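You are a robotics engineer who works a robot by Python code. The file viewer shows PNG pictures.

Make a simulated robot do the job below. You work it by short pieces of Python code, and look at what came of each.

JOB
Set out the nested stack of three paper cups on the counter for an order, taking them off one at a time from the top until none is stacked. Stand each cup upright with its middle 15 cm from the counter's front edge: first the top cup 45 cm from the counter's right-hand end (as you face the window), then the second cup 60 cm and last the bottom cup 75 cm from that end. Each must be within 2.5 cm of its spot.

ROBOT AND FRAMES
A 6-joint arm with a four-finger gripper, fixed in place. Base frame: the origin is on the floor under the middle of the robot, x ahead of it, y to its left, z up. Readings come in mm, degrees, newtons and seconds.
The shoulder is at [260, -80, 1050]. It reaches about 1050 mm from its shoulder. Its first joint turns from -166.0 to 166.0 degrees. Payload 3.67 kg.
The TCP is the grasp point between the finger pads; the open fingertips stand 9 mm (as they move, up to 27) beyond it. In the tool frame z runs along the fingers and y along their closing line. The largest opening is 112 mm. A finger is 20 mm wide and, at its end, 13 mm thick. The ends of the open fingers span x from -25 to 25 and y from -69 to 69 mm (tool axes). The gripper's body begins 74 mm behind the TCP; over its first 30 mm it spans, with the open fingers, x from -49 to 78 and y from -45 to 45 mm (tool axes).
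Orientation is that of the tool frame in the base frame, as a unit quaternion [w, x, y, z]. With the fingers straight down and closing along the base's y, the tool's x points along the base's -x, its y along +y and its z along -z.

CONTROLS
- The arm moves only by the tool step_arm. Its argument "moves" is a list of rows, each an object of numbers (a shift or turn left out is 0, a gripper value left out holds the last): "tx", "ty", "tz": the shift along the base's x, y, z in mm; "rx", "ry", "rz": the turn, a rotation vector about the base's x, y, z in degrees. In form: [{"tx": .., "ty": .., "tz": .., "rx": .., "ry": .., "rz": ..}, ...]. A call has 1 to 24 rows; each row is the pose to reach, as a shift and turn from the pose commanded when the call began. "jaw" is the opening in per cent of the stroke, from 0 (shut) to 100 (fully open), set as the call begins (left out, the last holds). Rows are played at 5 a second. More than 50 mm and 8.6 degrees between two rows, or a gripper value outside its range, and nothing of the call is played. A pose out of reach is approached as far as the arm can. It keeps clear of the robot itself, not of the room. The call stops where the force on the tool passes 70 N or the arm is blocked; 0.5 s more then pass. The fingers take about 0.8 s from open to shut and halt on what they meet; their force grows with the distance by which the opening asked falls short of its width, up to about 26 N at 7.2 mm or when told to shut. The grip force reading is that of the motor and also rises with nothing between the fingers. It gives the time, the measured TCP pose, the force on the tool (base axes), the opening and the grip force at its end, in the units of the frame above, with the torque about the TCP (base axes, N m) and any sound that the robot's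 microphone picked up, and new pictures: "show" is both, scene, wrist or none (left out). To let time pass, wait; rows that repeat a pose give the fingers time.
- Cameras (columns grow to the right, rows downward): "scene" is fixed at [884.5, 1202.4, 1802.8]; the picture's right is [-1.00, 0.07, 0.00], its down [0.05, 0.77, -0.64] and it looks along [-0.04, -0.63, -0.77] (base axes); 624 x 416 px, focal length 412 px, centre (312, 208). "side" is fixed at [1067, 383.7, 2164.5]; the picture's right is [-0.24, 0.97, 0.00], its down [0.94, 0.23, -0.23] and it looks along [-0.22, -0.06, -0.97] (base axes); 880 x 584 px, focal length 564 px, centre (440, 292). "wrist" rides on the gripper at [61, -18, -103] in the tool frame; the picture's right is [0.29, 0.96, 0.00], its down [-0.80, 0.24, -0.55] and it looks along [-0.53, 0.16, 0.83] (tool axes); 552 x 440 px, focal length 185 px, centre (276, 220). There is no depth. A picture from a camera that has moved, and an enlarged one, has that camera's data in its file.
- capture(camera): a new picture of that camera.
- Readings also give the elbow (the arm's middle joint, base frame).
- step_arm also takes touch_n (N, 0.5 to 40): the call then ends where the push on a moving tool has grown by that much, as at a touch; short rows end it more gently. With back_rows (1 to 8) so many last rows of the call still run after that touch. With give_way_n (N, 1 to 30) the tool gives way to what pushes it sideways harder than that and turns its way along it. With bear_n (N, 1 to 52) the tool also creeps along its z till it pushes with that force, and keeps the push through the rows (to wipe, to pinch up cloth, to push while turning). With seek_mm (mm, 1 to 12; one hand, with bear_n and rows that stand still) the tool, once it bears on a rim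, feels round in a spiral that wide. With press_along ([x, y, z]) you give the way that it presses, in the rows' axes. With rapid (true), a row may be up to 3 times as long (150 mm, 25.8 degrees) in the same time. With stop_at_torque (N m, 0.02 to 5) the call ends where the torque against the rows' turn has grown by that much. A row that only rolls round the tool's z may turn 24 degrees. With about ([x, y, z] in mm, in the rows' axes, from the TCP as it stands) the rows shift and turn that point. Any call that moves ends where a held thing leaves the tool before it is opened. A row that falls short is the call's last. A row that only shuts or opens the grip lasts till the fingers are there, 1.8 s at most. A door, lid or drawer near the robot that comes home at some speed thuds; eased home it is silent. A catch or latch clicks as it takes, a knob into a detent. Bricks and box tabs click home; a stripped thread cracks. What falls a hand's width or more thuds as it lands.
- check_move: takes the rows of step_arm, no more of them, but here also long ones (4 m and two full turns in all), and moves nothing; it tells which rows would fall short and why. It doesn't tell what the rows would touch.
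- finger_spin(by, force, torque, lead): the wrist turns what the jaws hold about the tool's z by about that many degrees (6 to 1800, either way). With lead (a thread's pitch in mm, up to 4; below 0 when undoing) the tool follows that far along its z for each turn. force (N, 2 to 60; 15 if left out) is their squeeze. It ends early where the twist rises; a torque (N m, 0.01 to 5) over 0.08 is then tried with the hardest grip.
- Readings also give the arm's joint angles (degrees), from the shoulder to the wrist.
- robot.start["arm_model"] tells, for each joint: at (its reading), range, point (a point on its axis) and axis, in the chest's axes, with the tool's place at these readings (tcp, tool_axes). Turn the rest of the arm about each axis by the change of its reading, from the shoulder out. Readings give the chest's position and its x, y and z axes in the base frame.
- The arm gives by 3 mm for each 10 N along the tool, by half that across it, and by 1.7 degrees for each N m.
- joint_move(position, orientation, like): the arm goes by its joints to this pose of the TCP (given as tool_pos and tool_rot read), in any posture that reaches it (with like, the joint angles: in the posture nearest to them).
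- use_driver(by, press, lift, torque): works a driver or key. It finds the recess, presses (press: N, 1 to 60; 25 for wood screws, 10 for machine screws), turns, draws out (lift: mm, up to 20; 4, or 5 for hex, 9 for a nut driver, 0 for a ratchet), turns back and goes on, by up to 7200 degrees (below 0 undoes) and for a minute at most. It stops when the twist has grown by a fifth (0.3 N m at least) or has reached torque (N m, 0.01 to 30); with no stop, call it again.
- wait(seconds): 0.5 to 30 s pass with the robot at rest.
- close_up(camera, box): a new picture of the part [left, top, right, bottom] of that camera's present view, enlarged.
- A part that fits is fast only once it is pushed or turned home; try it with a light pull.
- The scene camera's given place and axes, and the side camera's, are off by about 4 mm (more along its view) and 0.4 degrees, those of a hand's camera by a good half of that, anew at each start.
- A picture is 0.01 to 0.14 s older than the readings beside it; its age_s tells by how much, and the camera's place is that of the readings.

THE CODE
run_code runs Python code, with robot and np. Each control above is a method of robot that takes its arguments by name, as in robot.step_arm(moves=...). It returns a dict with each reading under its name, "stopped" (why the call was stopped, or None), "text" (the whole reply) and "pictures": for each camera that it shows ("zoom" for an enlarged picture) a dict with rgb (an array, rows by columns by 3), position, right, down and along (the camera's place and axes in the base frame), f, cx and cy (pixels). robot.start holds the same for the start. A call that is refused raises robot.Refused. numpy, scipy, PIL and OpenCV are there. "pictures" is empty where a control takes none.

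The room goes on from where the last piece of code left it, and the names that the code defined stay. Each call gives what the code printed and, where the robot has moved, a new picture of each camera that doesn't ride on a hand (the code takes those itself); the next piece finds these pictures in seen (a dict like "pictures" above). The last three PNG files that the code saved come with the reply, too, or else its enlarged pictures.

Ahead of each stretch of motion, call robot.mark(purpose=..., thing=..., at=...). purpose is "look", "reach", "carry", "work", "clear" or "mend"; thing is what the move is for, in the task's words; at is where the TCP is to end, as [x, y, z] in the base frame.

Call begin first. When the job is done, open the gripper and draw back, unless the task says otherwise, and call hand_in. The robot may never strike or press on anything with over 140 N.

Request:
begin()

```text
The code runs in /workdir/runs/start0.
t: 0.0
tool_pos: [532.3, -200.6, 1252.0]
tool_rot: [-0.001, 0.0, 1.0, 0.0]
wrist_force: [0.1, 0.0, -0.4]
torque: [0.02, 0.0, 0.0]
width: 111.8
grasp_force: 0.1
joint angles: [10.3, -17.4, 0.0, 110.0, 0.0, 87.3, -10.3]
elbow: [172.2, -61.5, 1465.9]
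chest position: [261.2, -0.9, 1048.6]
chest axes: [[1.0, 0.0, -0.0012], [0.0, 1.0, 0.0005], [0.0012, -0.0005, 1.0]]
at 0 s; pictures: scene, side
```

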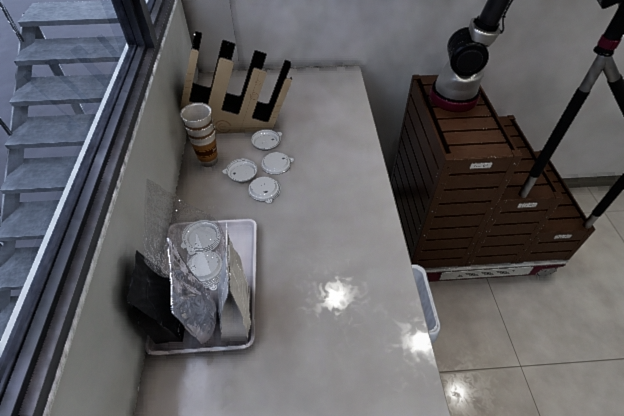

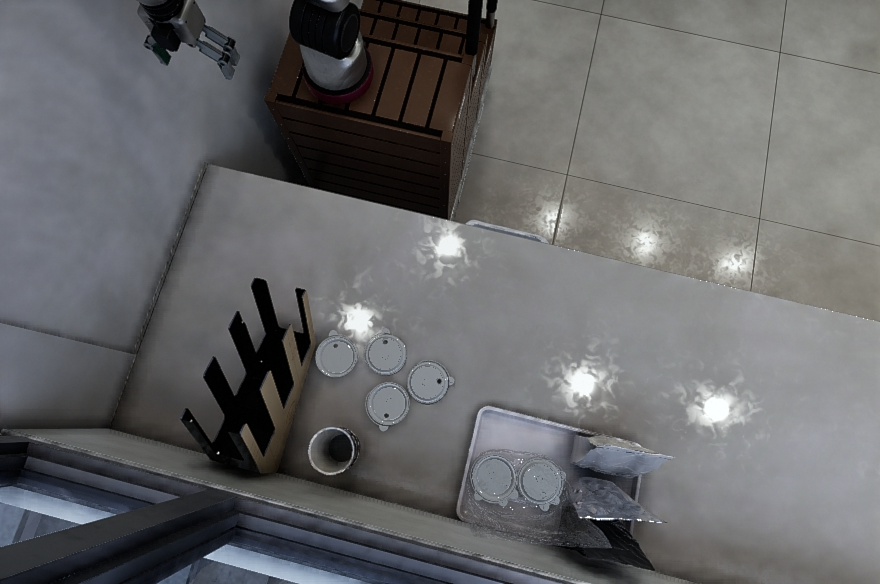

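```python
from PIL import Image
print(robot.start.keys())
print(robot.start['arm_model'])
for k,p in robot.start['pictures'].items():
    print(k,{a:b for a,b in p.items() if a!='rgb'})
def save(p,name,s=1):
    im=Image.fromarray(p['rgb'])
    if s!=1: im=im.resize((im.width*s,im.height*s),Image.LANCZOS)
    im.save(name)
z1=robot.close_up(camera='scene',box=[150,90,270,170])['pictures']['zoom']
z2=robot.close_up(camera='side',box=[270,400,410,493])['pictures']['zoom']
w=robot.capture(camera='wrist')
print(w['pictures'].keys())
w=w['pictures']['wrist']
save(z1,'z1.png');save(z2,'z2.png');save(w,'w.png',2)
for p in (z1,z2,w): print({a:b for a,b in p.items() if a!='rgb'},p['rgb'].shape)
```

```text
dict_keys(['stopped', 'text', 't', 'tool_pos', 'tool_rot', 'wrist_force', 'torque', 'width', 'grasp_force', 'joint angles', 'elbow', 'chest position', 'chest axes', 'pictures', 'arm_model'])
{'at': [10.29, -17.38, 0.0, 110.03, 0.0, 87.33, -10.3], 'range': [[-164.0, 164.0], [-84.0, 118.0], [0.0, 0.0], [2.0, 147.0], [-164.0, 164.0], [-115.0, 115.0], [-172.0, 172.0]], 'point': [[-1.0, -79.5, -148.9], [-1.2, -79.5, 1.1], [-38.7, -72.6, 122.5], [-88.7, -63.5, 417.6], [31.4, -85.2, 452.2], [270.4, -198.7, 440.7], [270.5, -198.8, 370.7]], 'axis': [[0.0012, -0.0005, -1.0], [0.1786, 0.9839, -0.0003], [0.0, 0.0, 0.0], [0.1786, 0.9839, -0.0003], [0.9829, -0.1784, -0.0452], [0.1786, 0.9839, -0.0003], [0.0014, -0.0005, -1.0]], 'slides': [False, False, False, False, False, False, False], 'tcp': [270.7, -198.9, 204.2], 'tool_axes': [[-1.0, -0.0003, -0.0014], [-0.0003, 1.0, -0.0005], [0.0014, -0.0005, -1.0]]}
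scene {'position': array([ 884.5, 1202.4, 1802.8]), 'right': array([-0.9978,  0.0657,  0.    ]), 'down': array([ 0.0507,  0.7703, -0.6357]), 'along': array([-0.0418, -0.6343, -0.7719]), 'f': 411.8, 'cx': 312.0, 'cy': 208.0, 'age_s': 0.033}
wrist {'position': array([ 473.2, -219.1, 1355.2]), 'right': array([-2.891e-01,  9.573e-01, -2.000e-04]), 'down': array([0.7971, 0.2408, 0.5537]), 'along': array([ 0.5301,  0.16  , -0.8327]), 'f': 184.6, 'cx': 276.0, 'cy': 220.0, 'age_s': 0.029}
side {'position': array([1067. ,  383.7, 2164.5]), 'right': array([-0.2411,  0.9705,  0.    ]), 'down': array([ 0.9446,  0.2346, -0.2295]), 'along': array([-0.2227, -0.0553, -0.9733]), 'f': 564.1, 'cx': 440.0, 'cy': 292.0, 'age_s': 0.026}
dict_keys(['wrist'])
{'position': array([ 884.5, 1202.4, 1802.8]), 'right': array([-0.9978,  0.0657,  0.    ]), 'down': array([ 0.0507,  0.7703, -0.6357]), 'along': array([-0.0418, -0.6343, -0.7719]), 'f': 2141.3, 'cx': 842.4, 'cy': 613.6, 'age_s': 0.033} (416, 624, 3)
{'position': array([1067. ,  383.7, 2164.5]), 'right': array([-0.2411,  0.9705,  0.    ]), 'down': array([ 0.9446,  0.2346, -0.2295]), 'along': array([-0.2227, -0.0553, -0.9733]), 'f': 3542.2, 'cx': 1068.0, 'cy': -678.2, 'age_s': 0.026} (584, 880, 3)
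{'position': array([ 473.2, -219.1, 1355.2]), 'right': array([-2.891e-01,  9.573e-01, -2.000e-04]), 'down': array([0.7971, 0.2408, 0.5537]), 'along': array([ 0.5301,  0.16  , -0.8327]), 'f': 184.6, 'cx': 276.0, 'cy': 220.0, 'age_s': 0.029} (440, 552, 3)
at 0 s; pictures: z1.png, z2.png, w.png
```

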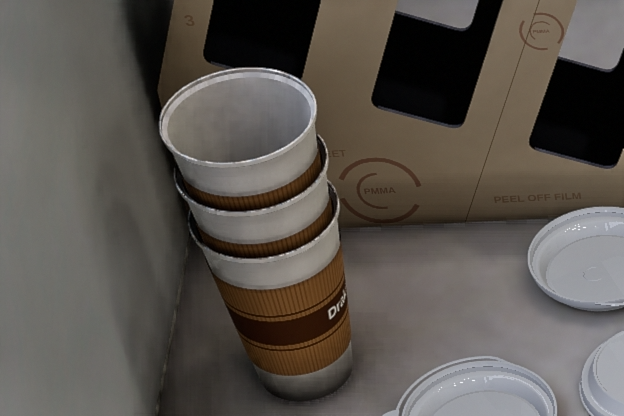

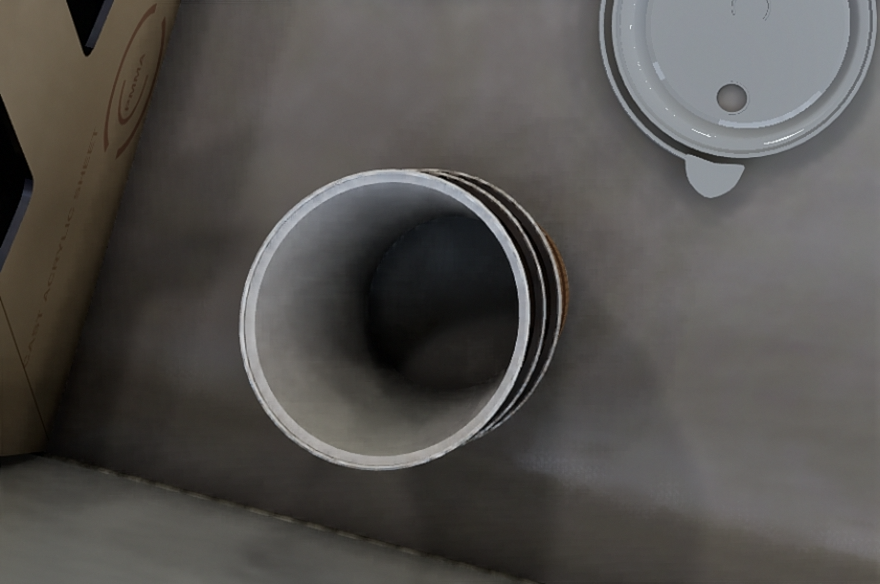

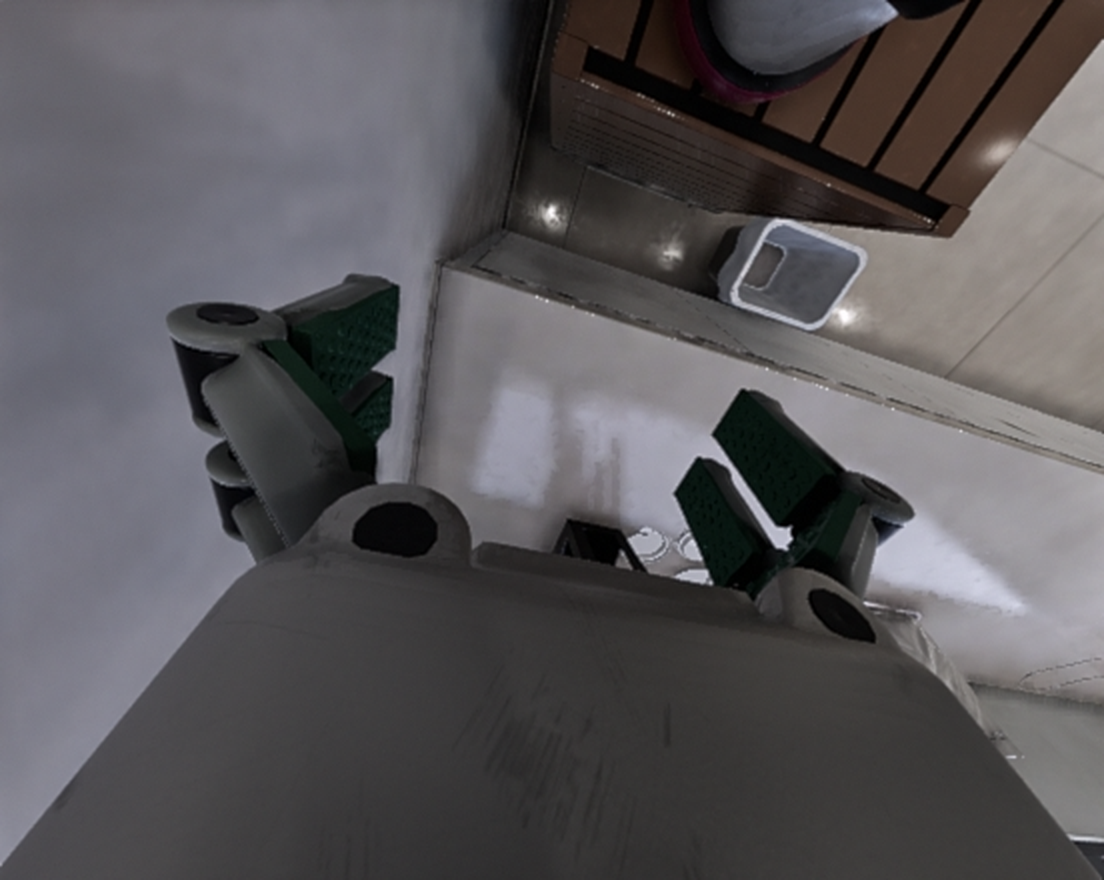

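```python
import cv2
from scipy.optimize import least_squares
from scipy.spatial.transform import Rotation as R
def ray(p,u,v):
    d=np.array(p['along'])+np.array(p['right'])*(u-p['cx'])/p['f']+np.array(p['down'])*(v-p['cy'])/p['f']
    return np.array(p['position'],float),d/np.linalg.norm(d)
def atz(p,u,v,z):
    o,d=ray(p,u,v); return o+d*(z-o[2])/d[2]
def proj(p,X):
    d=np.atleast_2d(X)-np.array(p['position'])
    a=d@np.array(p['along'])
    return np.c_[p['cx']+p['f']*(d@np.array(p['right']))/a,p['cy']+p['f']*(d@np.array(p['down']))/a]
def tri(*obs):
    A=np.zeros((3,3));b=np.zeros(3);L=[]
    for p,u,v in obs:
        o,d=ray(p,u,v);M=np.eye(3)-np.outer(d,d);A+=M;b+=M@o;L.append((M,o))
    X=np.linalg.solve(A,b)
    return X,[np.linalg.norm(M@(X-o)) for M,o in L]
S=robot.start['pictures']
c1=robot.close_up(camera='scene',box=[290,40,410,120])['pictures']['zoom']
c2=robot.close_up(camera='side',box=[150,130,300,230])['pictures']['zoom']
c3=robot.close_up(camera='side',box=[300,310,480,430])['pictures']['zoom']
save(c1,'c1.png',2);save(c2,'c2.png');save(c3,'c3.png')
print(tri((S['scene'],360,66),(S['side'],207,163)))
print(tri((z1,238,116),(z2,384,319)))
```

```text
(array([ 579.56889215, -348.62367013,  841.92553108]), [np.float64(0.31916701491928756), np.float64(0.3191670149190997)])
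(array([1162.58167804,  192.89191247, 1045.15268144]), [np.float64(1.2745751745942355), np.float64(1.2745751745937126)])
at 0 s; pictures: c1.png, c2.png, c3.png
```

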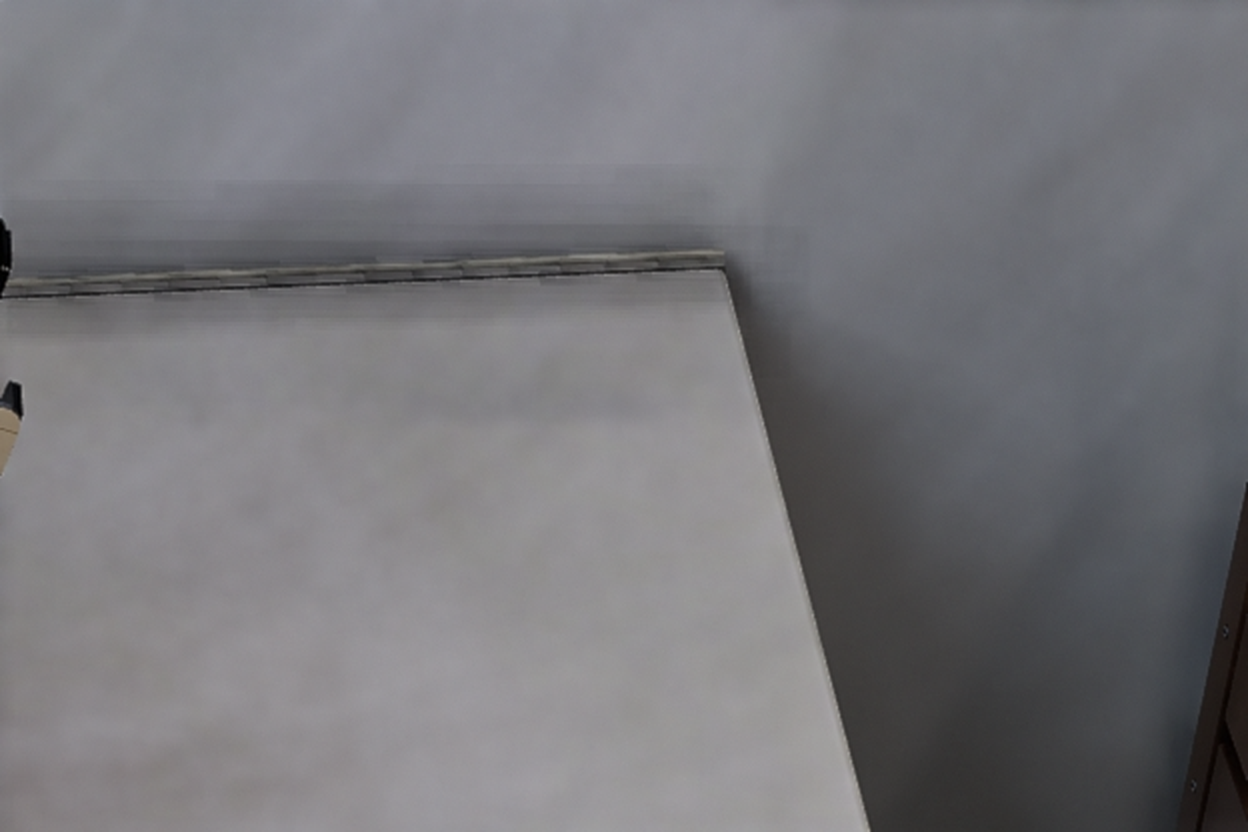

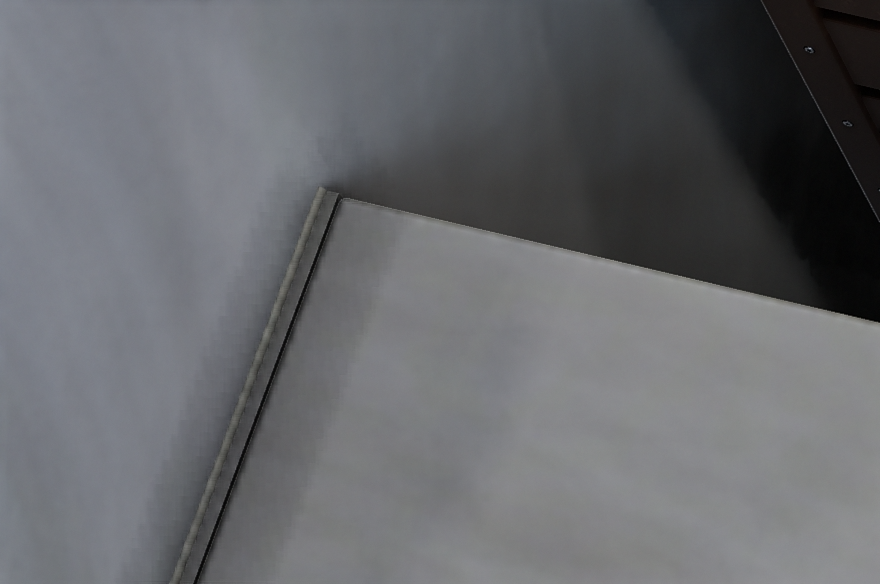

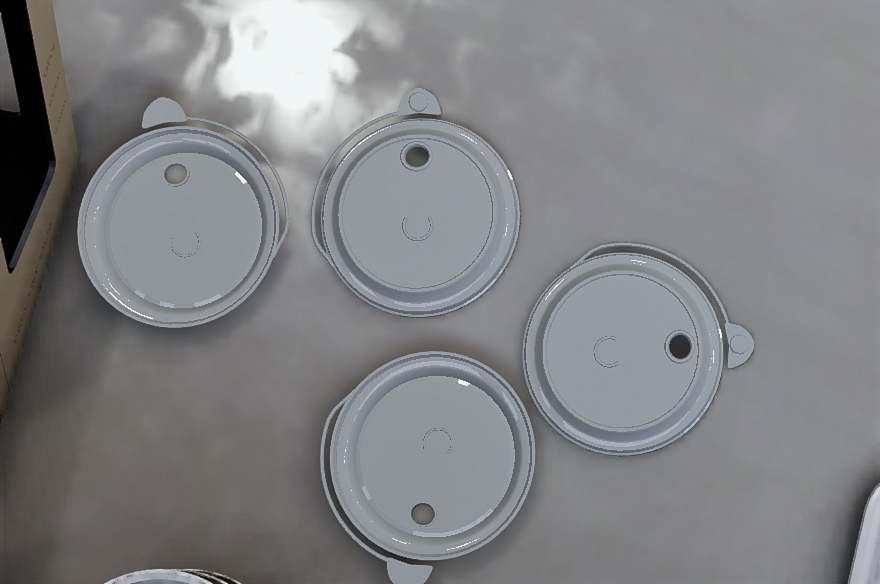

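```python
C,e=tri((c1,724/2,268/2),(c2,341,197));print(C,e)
for z in (840,845,850):
    print('z',z)
    print(' side front',[atz(S['side'],u,v,z).round(1) for u,v in [(300,185),(450,219),(560,246),(750,290),(879,321)]])
    print(' c2',atz(c2,341,197,z).round(1),atz(c2,879,323,z).round(1),atz(c2,196,583,z).round(1))
    print(' c1',atz(c1,362,134,z).round(1),atz(c1,435,415,z).round(1),atz(c1,2,149,z).round(1))
    print(' scene front',[atz(S['scene'],u,v,z).round(1) for u,v in [(412,266),(450,415)]])
# wrist view corner
print(tri((c1,362,134),(c2,341,197),(w,443/2,265/2)))
save(z1,'z1.png',3)
save(z2,'z2.png',2)
c4=robot.close_up(camera='scene',box=[200,125,320,205])['pictures']['zoom'];save(c4,'c4.png',2)
```

```text
[ 582.51325457 -342.76067358  846.69417107] [np.float64(0.38733368325291834), np.float64(0.38733368325295425)]
z 840
 side front [array([ 579.8, -101.6,  840. ]), array([576.8, 287.6, 840. ]), array([580. , 566.9, 840. ]), array([ 578.7, 1033.6,  840. ]), array([ 580.6, 1341.1,  840. ])]
 c2 [ 580.5 -346.4  840. ] [ 580.4 -100.9  840. ] [ 763.7 -346.9  840. ]
 c1 [ 580.  -353.8  840. ] [578.5   6.9 840. ] [ 873.1 -351.1  840. ]
 scene front [array([574.9, 632.6, 840. ]), array([ 575.1, 1003.9,  840. ])]
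z 845
 side front [array([581.6, -99.8, 845. ]), array([578.7, 288. , 845. ]), array([581.8, 566.2, 845. ]), array([ 580.5, 1031.2,  845. ]), array([ 582.4, 1337.4,  845. ])]
 c2 [ 582.3 -343.6  845. ] [582.3 -99.1 845. ] [ 764.9 -344.2  845. ]
 c1 [ 581.6 -345.7  845. ] [580.1  13.1 845. ] [ 873.2 -343.1  845. ]
 scene front [array([576.6, 635.5, 845. ]), array([ 576.8, 1004.9,  845. ])]
z 850
 side front [array([583.4, -97.9, 850. ]), array([580.5, 288.3, 850. ]), array([583.6, 565.5, 850. ]), array([ 582.4, 1028.7,  850. ]), array([ 584.3, 1333.8,  850. ])]
 c2 [ 584.1 -340.8  850. ] [584.1 -97.3 850. ] [ 766.  -341.4  850. ]
 c1 [ 583.2 -337.7  850. ] [581.7  19.3 850. ] [ 873.2 -335.   850. ]
 scene front [array([578.2, 638.5, 850. ]), array([ 578.4, 1005.9,  850. ])]
(array([ 584.29016454, -332.46139815,  854.01589509]), [np.float64(0.6797705422132551), np.float64(5.822594284428175), np.float64(5.308361906248098)])
at 0 s; pictures: z1.png, z2.png, c4.png
```

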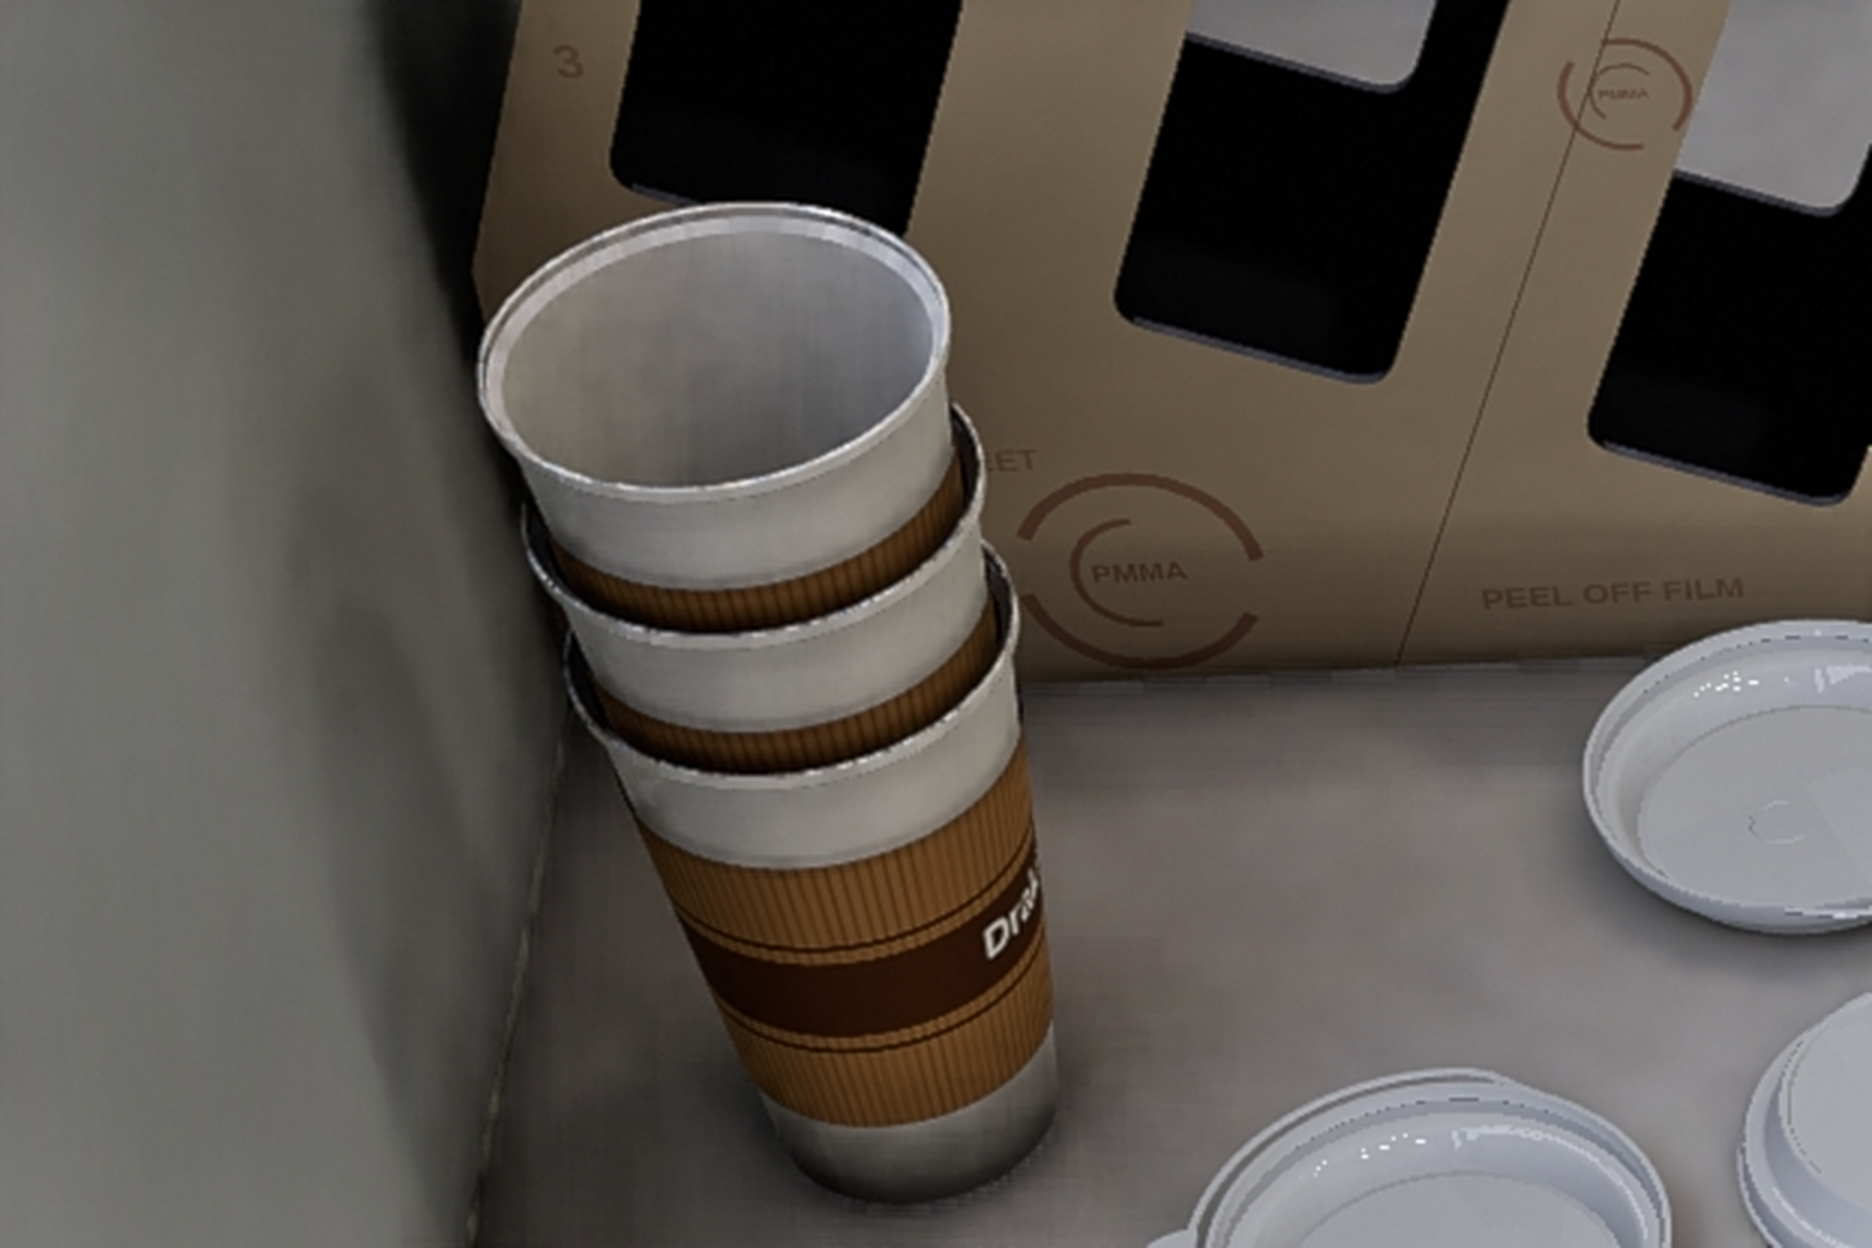

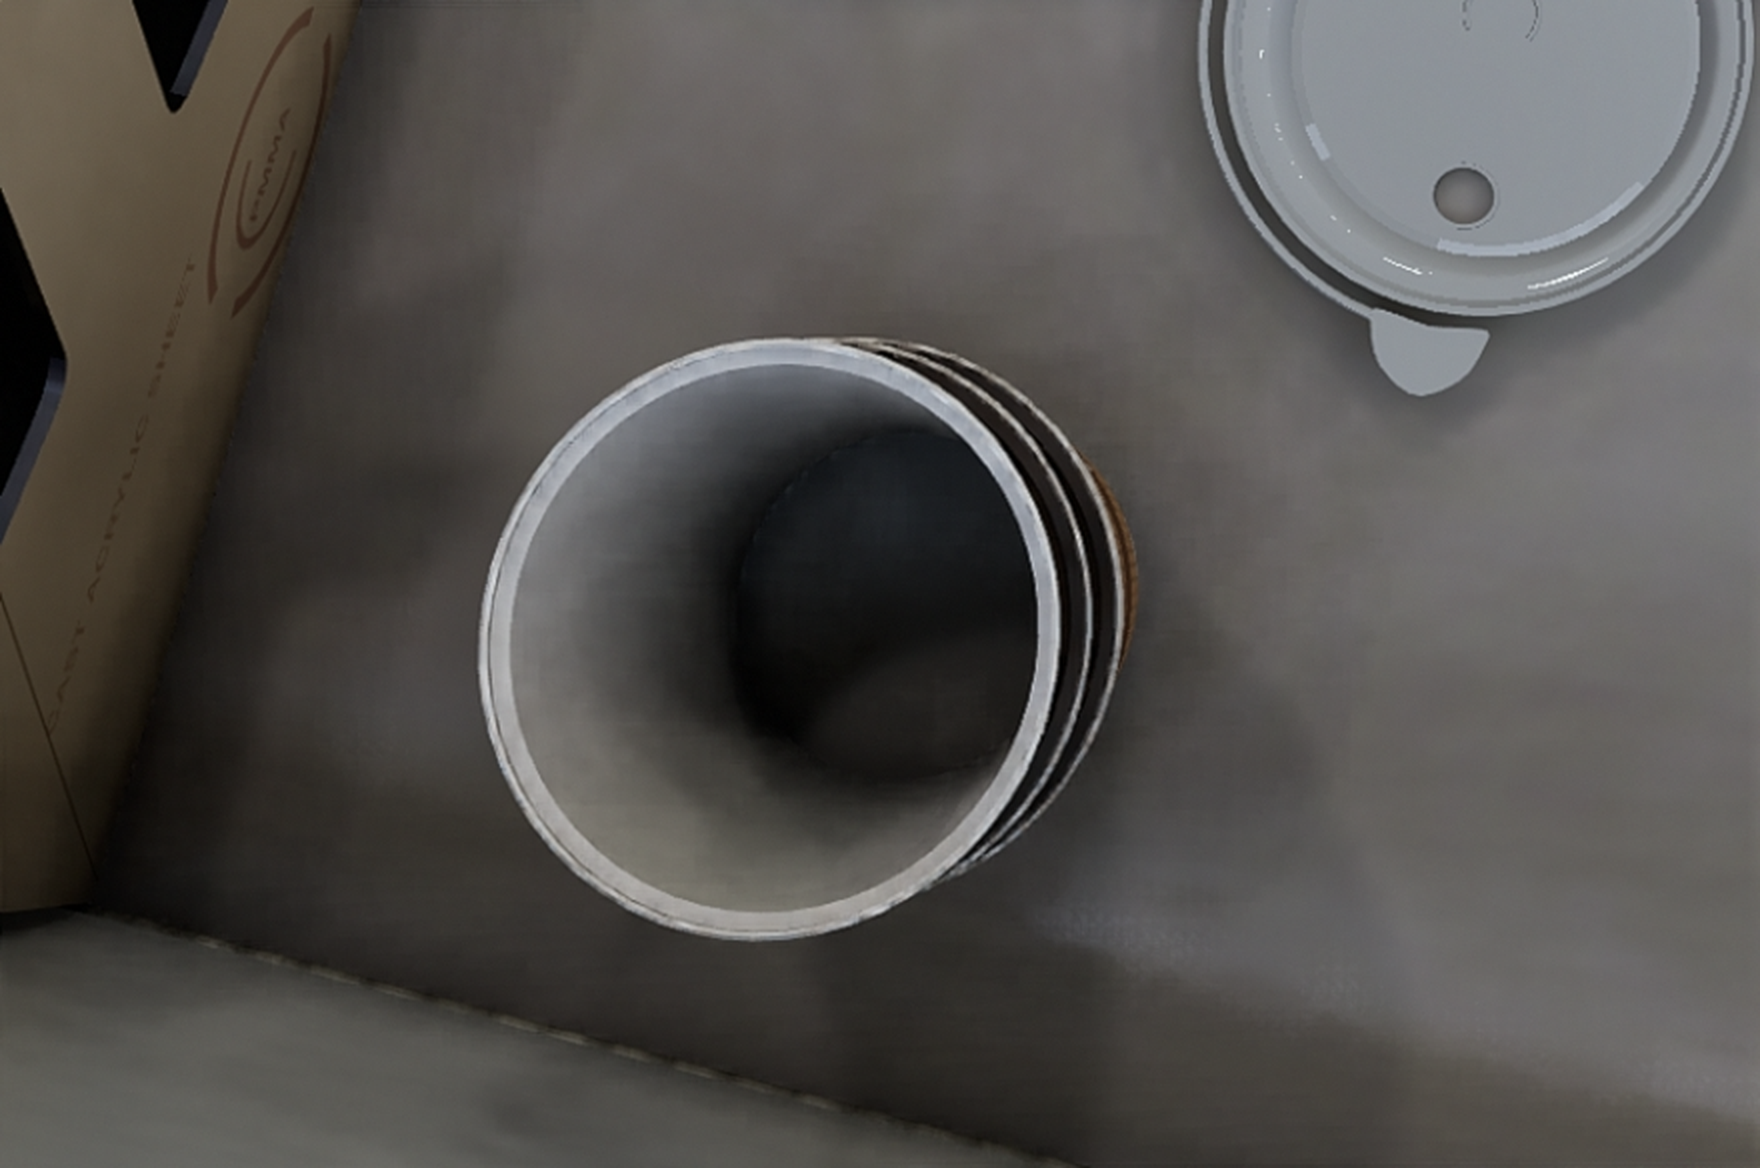

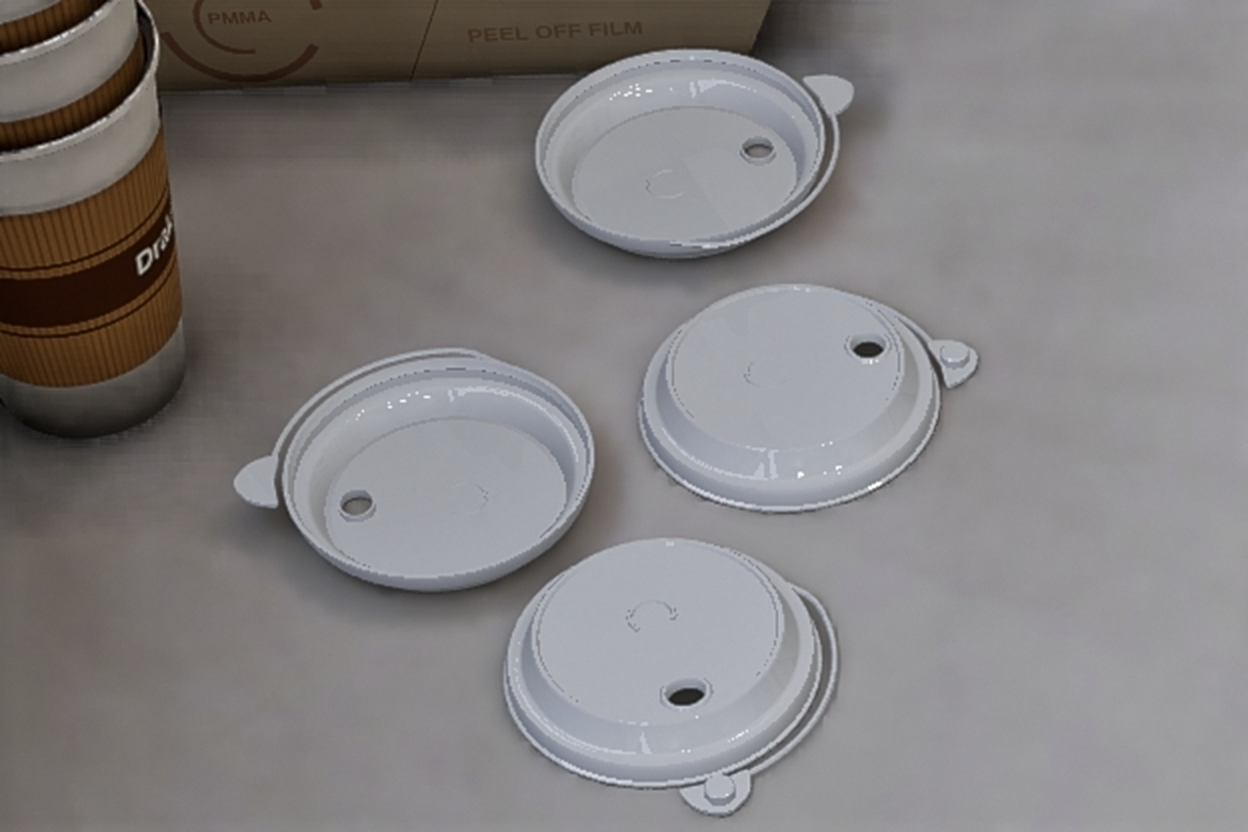

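```python
print('lid holes (on counter)',tri((c4,758/2,150/2),(c3,176,174)),tri((c4,357/2,505/2),(c3,423,514)))
print('lid holes top',tri((c4,867/2,346/2),(c3,416,155)),tri((c4,686/2,692/2),(c3,679,346)))
top1=np.array([(478,380),(490,432),(540,476),(620,500),(700,501),(800,478),(880,432),(935,370),(951,315),(925,255),(860,215),(770,202),(680,211),(580,252),(510,312)])/3
top2=np.array([(478,650),(500,770),(580,870),(680,928),(760,941),(880,915),(1000,812),(1061,630),(1020,480),(920,378),(790,338),(660,366),(540,470)])/2
def res(x):
    r=[]
    for p,P in ((z1,top1),(z2,top2)):
        for u,v in P: r.append(np.linalg.norm(atz(p,u,v,x[2])[:2]-x[:2])-x[3])
    return r
s=least_squares(res,[1162,193,1045,45]);print(s.x,np.round(s.fun,1))
def fitc(p,P,z):
    Q=np.array([atz(p,u,v,z)[:2] for u,v in P])
    s=least_squares(lambda x:np.linalg.norm(Q-x[:2],axis=1)-x[2],[*Q.mean(0),45]);return s.x.round(1),np.abs(s.fun).max().round(1)
zt=s.x[2]
a=fitc(z1,top1,zt);print(a,fitc(z2,top2,zt))
cx,cy,rr=a[0]
r2=np.array([(523,530),(560,603),(640,640),(720,646),(820,627),(920,570),(975,510),(986,460)])/3
r3=np.array([(565,670),(600,738),(680,778),(760,787),(860,768),(950,716),(1008,650),(1020,605)])/3
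for P in (r2,r3):
    s2=least_squares(lambda x:[np.linalg.norm(atz(z1,u,v,x[0])[:2]-[cx,cy])-rr for u,v in P],[1000]);print(s2.x,s2.fun.round(1))
bt=np.array([(795,1160),(840,1193),(900,1204),(970,1190),(1030,1150),(1057,1100)])/3
s2=least_squares(lambda x:[np.linalg.norm(atz(z1,u,v,x[0])[:2]-[cx,cy])-x[1] for u,v in bt],[850,30]);print(s2.x,s2.fun.round(1))
print('wall foot',atz(z2,50,456,847),atz(z2,530,582,847),atz(z1,566/3,740/3,847),atz(z1,475/3,1220/3,847))
# holder tips
h1=robot.close_up(camera='scene',box=[150,20,330,140])['pictures']['zoom']
h2=robot.close_up(camera='side',box=[100,265,430,485])['pictures']['zoom']
h3=robot.close_up(camera='scene',box=[0,0,300,200])['pictures']['zoom']
save(h1,'h1.png',2);save(h2,'h2.png',2);save(h3,'h3.png',2)
```

```text
lid holes (on counter) (array([949.39068448, 103.09502809, 850.14742033]), [np.float64(1.2233296383702157), np.float64(1.2233296383701533)]) (array([1074.56946675,  260.1941427 ,  850.14047301]), [np.float64(1.6697757262620945), np.float64(1.669775726262435)])
lid holes top (array([914.49601636, 214.63012124, 864.35578235]), [np.float64(1.0494762427053215), np.float64(1.0494762427052704)]) (array([971.22080047, 357.95027488, 864.89875611]), [np.float64(1.6691511180788141), np.float64(1.669151118078644)])
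[1162.2974819   193.00407578 1045.02082745   44.38799292] [-1.7 -0.5  0.3  0.8  0.7  0.4 -0.5 -0.3  1.   2.1  2.6  1.6  0.6 -1.8
 -2.9  0.   0.7  0.2  0.8  1.2  1.3  0.6 -0.  -1.2 -1.7 -1.5 -1.4 -1.4]
(array([1161. ,  192.7,   44.5]), np.float64(2.0)) (array([1163.6,  193.4,   44.1]), np.float64(0.6))
[1010.88943965] [-0.6  0.7  1.2  0.8 -0.2 -2.  -0.8 -0.2]
[976.11991869] [-0.5  0.1  0.6  0.9  0.2 -1.6 -0.8  0.1]
[846.81216836  28.73103816] [-0.3 -0.2  0.2  0.1 -0.1  0.5]
wall foot [1254.59390155   57.59792631  847.        ] [1254.30275446  234.78480493  847.        ] [1250.89097346   68.70794296  847.        ] [1250.50703578  220.68478855  847.        ]
at 0 s; pictures: h1.png, h2.png, h3.png
```

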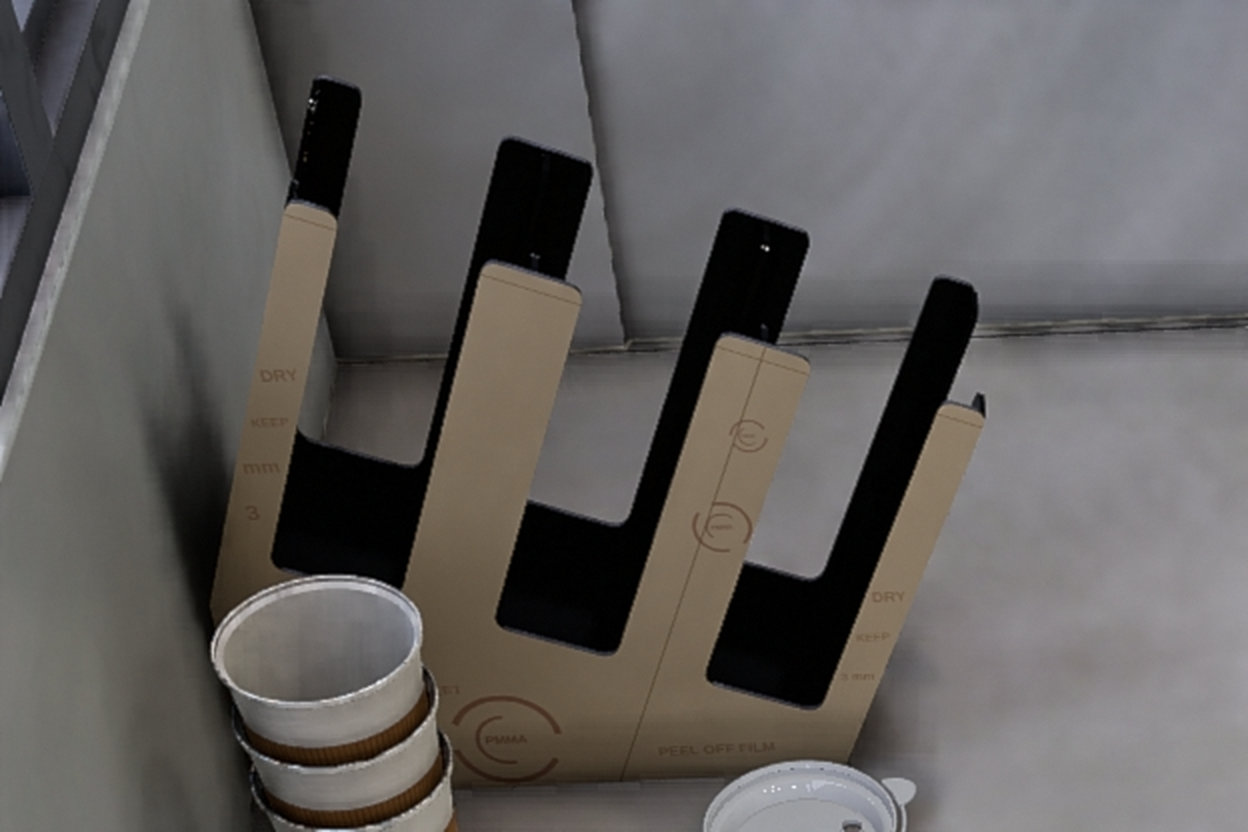

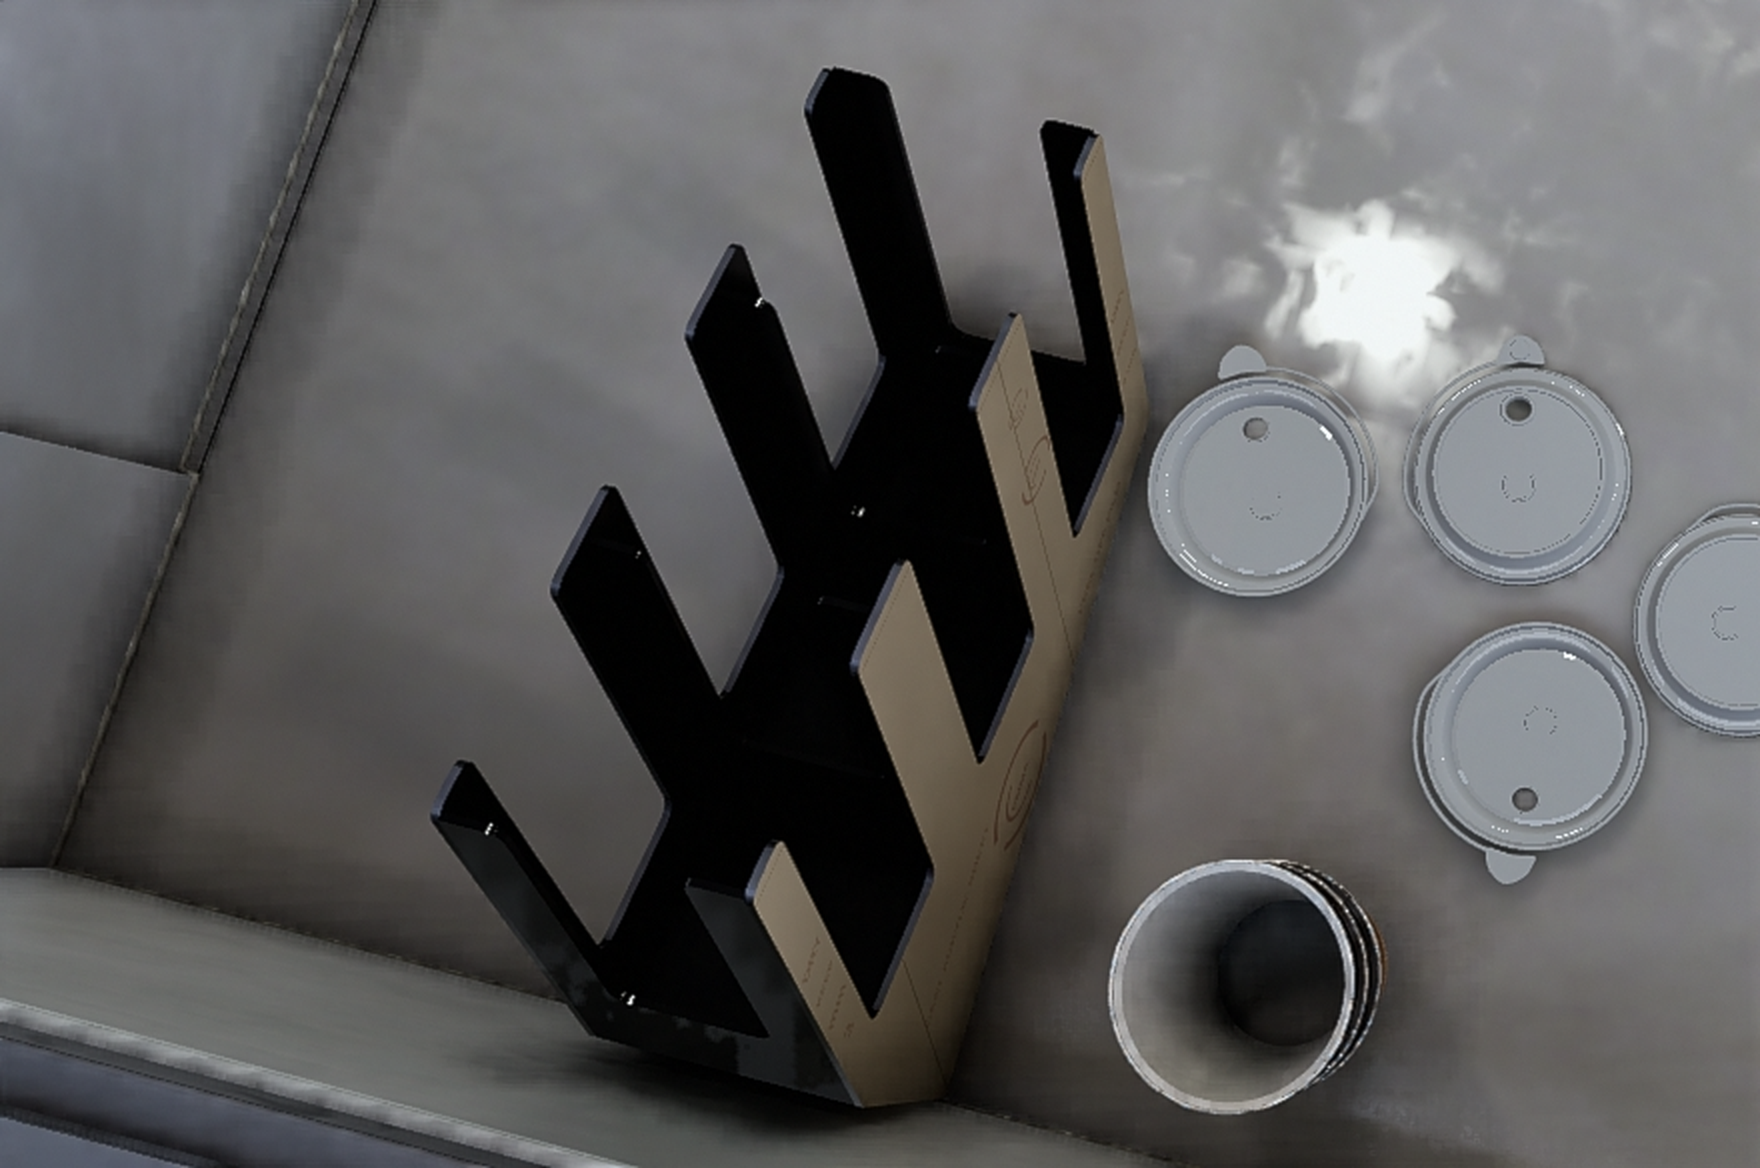

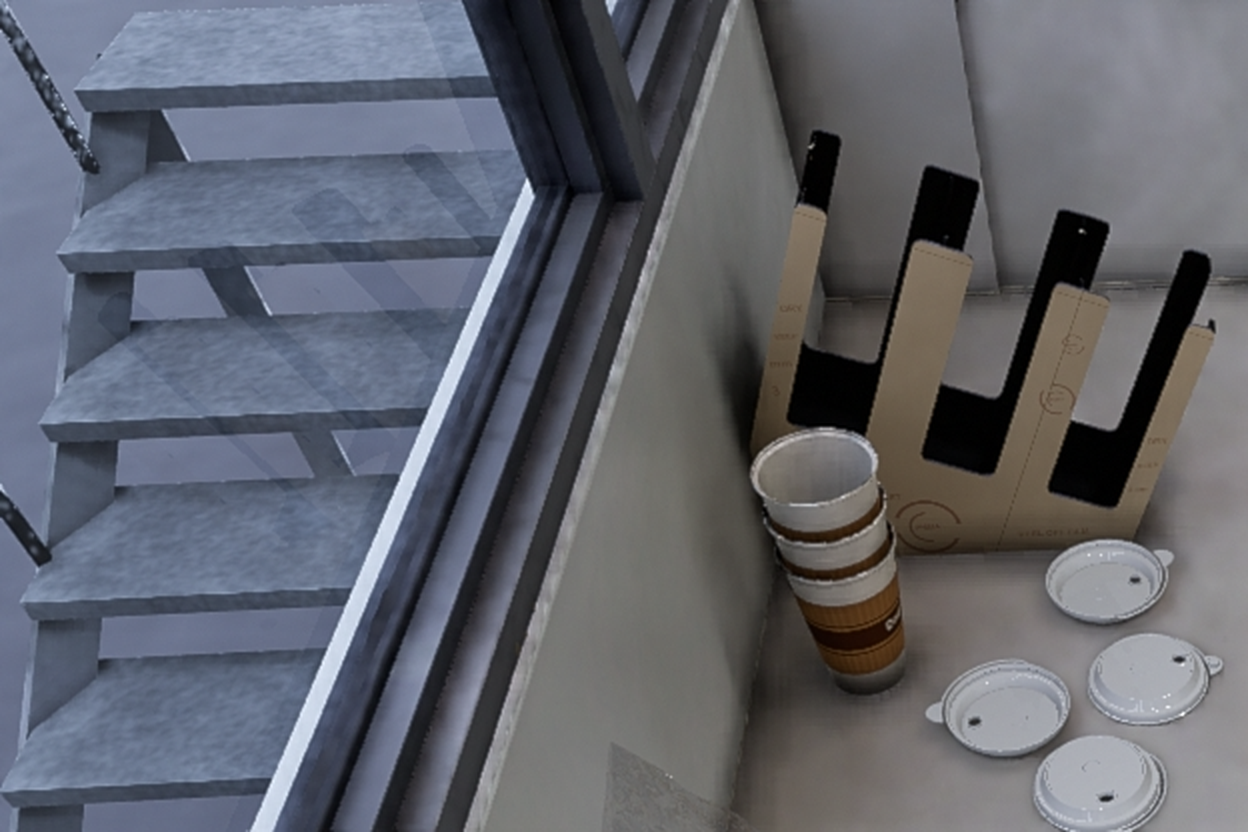

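```python
for a,b in [((290,203),(750,897)),((335,215),(778,843)),((488,262),(855,667)),((580,290),(905,563)),((722,335),(973,405)),((808,360),(1015,315)),((943,403),(1078,178)),((983,415),(1098,135)),((318,77),(435,818)),((938,277),(808,110))]:
    X,e=tri((h1,a[0]/2,a[1]/2),(h2,b[0]/2,b[1]/2));print(X.round(),round(e[0],1))
def atx(p,u,v,x):
    o,d=ray(p,u,v); return o+d*(x-o[0])/d[0]
print('sill',atx(h3,610/2,400/2,1252),atx(h2,5,500,1254))
def q2R(q): return R.from_quat([q[1],q[2],q[3],q[0]])
R0=q2R(robot.start['tool_rot']);P0=np.array(robot.start['tool_pos'])
Rdown=R.from_matrix(np.diag([-1.,1,-1]))
def ori(lean,yaw,roll=0):
    # lean: fingers from straight down toward +x (then yawed)
    return R.from_euler('z',yaw,degrees=True)*R.from_euler('y',-lean,degrees=True)*Rdown*R.from_euler('z',roll,degrees=True)
def row(P,Rr,Pc,Rc):
    d=np.array(P)-Pc; r=(Rr*Rc.inv()).as_rotvec(degrees=True)
    return dict(tx=float(d[0]),ty=float(d[1]),tz=float(d[2]),rx=float(r[0]),ry=float(r[1]),rz=float(r[2]))
for lean in (0,30,45,60,75,90):
    for P,yaw in (([1162,193,1030],17),([1162,193,1170],17),([1162,193,960],17),([732,109,960],22),([732,259,960],35),([732,409,960],45)):
        r=robot.check_move(moves=[row(P,ori(lean,yaw),P0,R0)])
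        print(lean,P,r['text'][:260].replace('\n',' | '))
```

```text
[1163.   55. 1167.] 1.0
[1145.   57. 1161.] 1.0
[1085.   55. 1136.] 1.3
[1048.   57. 1122.] 1.2
[ 988.   55. 1097.] 0.6
[ 951.   56. 1084.] 0.9
[ 892.   56. 1059.] 1.3
[ 874.   56. 1052.] 0.8
[1164.  -53. 1166.] 1.3
[ 892.  -52. 1058.] 1.0
sill [1252.          276.28029003 1164.79212939] [1254.         -171.70231176 1154.26312867]
0 [1162, 193, 1030] would fall short: row 1 (row 1: the arm is stretched; short by 199.0 mm and 4.0 degrees; no clear posture reaches the last pose from here)
0 [1162, 193, 1170] would fall short: row 1 (row 1: the arm is stretched; short by 245.0 mm and 6.0 degrees; no clear posture reaches the last pose from here)
0 [1162, 193, 960] would fall short: row 1 (row 1: the arm is stretched; short by 184.0 mm and 4.0 degrees; no clear posture reaches the last pose from here)
0 [732, 109, 960] every row is in reach
0 [732, 259, 960] every row is in reach
0 [732, 409, 960] every row is in reach
30 [1162, 193, 1030] would fall short: row 1 (row 1: the arm is stretched; short by 54.0 mm and 2.0 degrees; no clear posture reaches the last pose from here)
30 [1162, 193, 1170] would fall short: row 1 (row 1: the arm is stretched; short by 117.0 mm and 6.0 degrees; no clear posture reaches the last pose from here)
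30 [1162, 193, 960] would fall short: row 1 (row 1: the arm is stretched; short by 36.0 mm and 1.0 degrees; no clear posture reaches the last pose from here)
30 [732, 109, 960] would fall short: row 1 (row 1: the arm can't take that pose from this posture; short by 28.0 mm and 2.0 degrees; no clear posture reaches the last pose from here; it does with the tool turned by [-12.0, -5.0, -8.0] degrees about the base axes)
30 [732, 259, 960] every row is in reach
30 [732, 409, 960] every row is in reach
45 [1162, 193, 1030] every row is in reach
45 [1162, 193, 1170] would fall short: row 1 (row 1: the arm is stretched; short by 30.0 mm and 2.0 degrees; no clear posture reaches the last pose from here)
45 [1162, 193, 960] every row is in reach
45 [732, 109, 960] would fall short: row 1 (row 1: joint 3 at its end (1 is at the shoulder); short by 111.0 mm and 12.0 degrees; another posture of the arm reaches the last pose)
45 [732, 259, 960] would fall short: row 1 (row 1: the arm can't take that pose from this posture; short by 141.0 mm and 13.0 degrees; another posture of the arm reaches the last pose)
45 [732, 409, 960] would fall short: row 1 (row 1: the arm can't take that pose from this posture; short by 158.0 mm and 15.0 degrees; no clear posture reaches the last pose from here; it does with the tool turned by [-7.0, -7.0, -11.0] degrees about the base axes)
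60 [1162, 193, 1030] would fall short: row 1 (row 1: the arm can't take that pose from this posture; short by 92.0 mm and 8.0 degrees; no clear posture reaches the last pose from here; it does with the tool turned by [-7.0, -2.0, -13.0] degrees about the base axes)
60 [1162, 193, 1170] every row is in reach
60 [1162, 193, 960] would fall short: row 1 (row 1: the arm can't take that pose from this posture; short by 187.0 mm and 15.0 degrees; no clear posture reaches the last pose from here; it does with the tool turned by [-7.0, -2.0, -13.0] degrees about the base axes)
60 [732, 109, 960] would fall short: row 1 (row 1: joint 3 at its end (1 is at the shoulder); short by 174.0 mm and 24.0 degrees; another posture of the arm reaches the last pose)
60 [732, 259, 960] would fall short: row 1 (row 1: joint 3 at its end (1 is at the shoulder); short by 206.0 mm and 25.0 degrees; another posture of the arm reaches the last pose)
60 [732, 409, 960] would fall short: row 1 (row 1: the arm can't take that pose from this posture; short by 256.0 mm and 27.0 degrees; another posture of the arm reaches the last pose)
75 [1162, 193, 1030] would fall short: row 1 (row 1: the arm can't take that pose from this posture; short by 276.0 mm and 27.0 degrees; another posture of the arm reaches the last pose)
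75 [1162, 193, 1170] would fall short: row 1 (row 1: the arm can't take that pose from this posture; short by 163.0 mm and 17.0 degrees; no clear posture reaches the last pose from here; it does with the tool turned by [-4.0, -1.0, -14.0] degrees about the base axes)
75 [1162, 193, 960] would fall short: row 1 (row 1: the arm can't take that pose from this posture; short by 321.0 mm and 31.0 degrees; another posture of the arm reaches the last pose)
75 [732, 109, 960] would fall short: row 1 (row 1: joint 3 at its end (1 is at the shoulder); short by 212.0 mm and 35.0 degrees; no clear posture reaches the last pose from here; it does with the tool turned by [-4.0, -1.0, -14.0] degrees about the base axes)
75 [732, 259, 960] would fall short: row 1 (row 1: joint 3 at its end (1 is at the shoulder); short by 263.0 mm and 37.0 degrees; another posture of the arm reaches the last pose)
75 [732, 409, 960] would fall short: row 1 (row 1: joint 3 at its end (1 is at the shoulder); short by 315.0 mm and 38.0 degrees; another posture of the arm reaches the last pose)
90 [1162, 193, 1030] would fall short: row 1 (row 1: the arm can't take that pose from this posture; short by 357.0 mm and 42.0 degrees; another posture of the arm reaches the last pose)
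90 [1162, 193, 1170] would fall short: row 1 (row 1: the arm can't take that pose from this posture; short by 282.0 mm and 34.0 degrees; another posture of the arm reaches the last pose)
90 [1162, 193, 960] would fall short: row 1 (row 1: the arm can't take that pose from this posture; short by 393.0 mm and 45.0 degrees; another posture of the arm reaches the last pose)
90 [732, 109, 960] would fall short: row 1 (row 1: joint 3 at its end (1 is at the shoulder); short by 242.0 mm and 48.0 degrees; no clear posture reaches the last pose from here; it does with the tool turned by [0.0, 0.0, -15.0] degrees about the base axes)
90 [732, 259, 960] would fall short: row 1 (row 1: joint 3 at its end (1 is at the shoulder); short by 303.0 mm and 50.0 degrees; another posture of the arm reaches the last pose)
90 [732, 409, 960] would fall short: row 1 (row 1: joint 3 at its end (1 is at the shoulder); short by 364.0 mm and 51.0 degrees; another posture of the arm reaches the last pose)
at 0 s; pictures: scene, side
```

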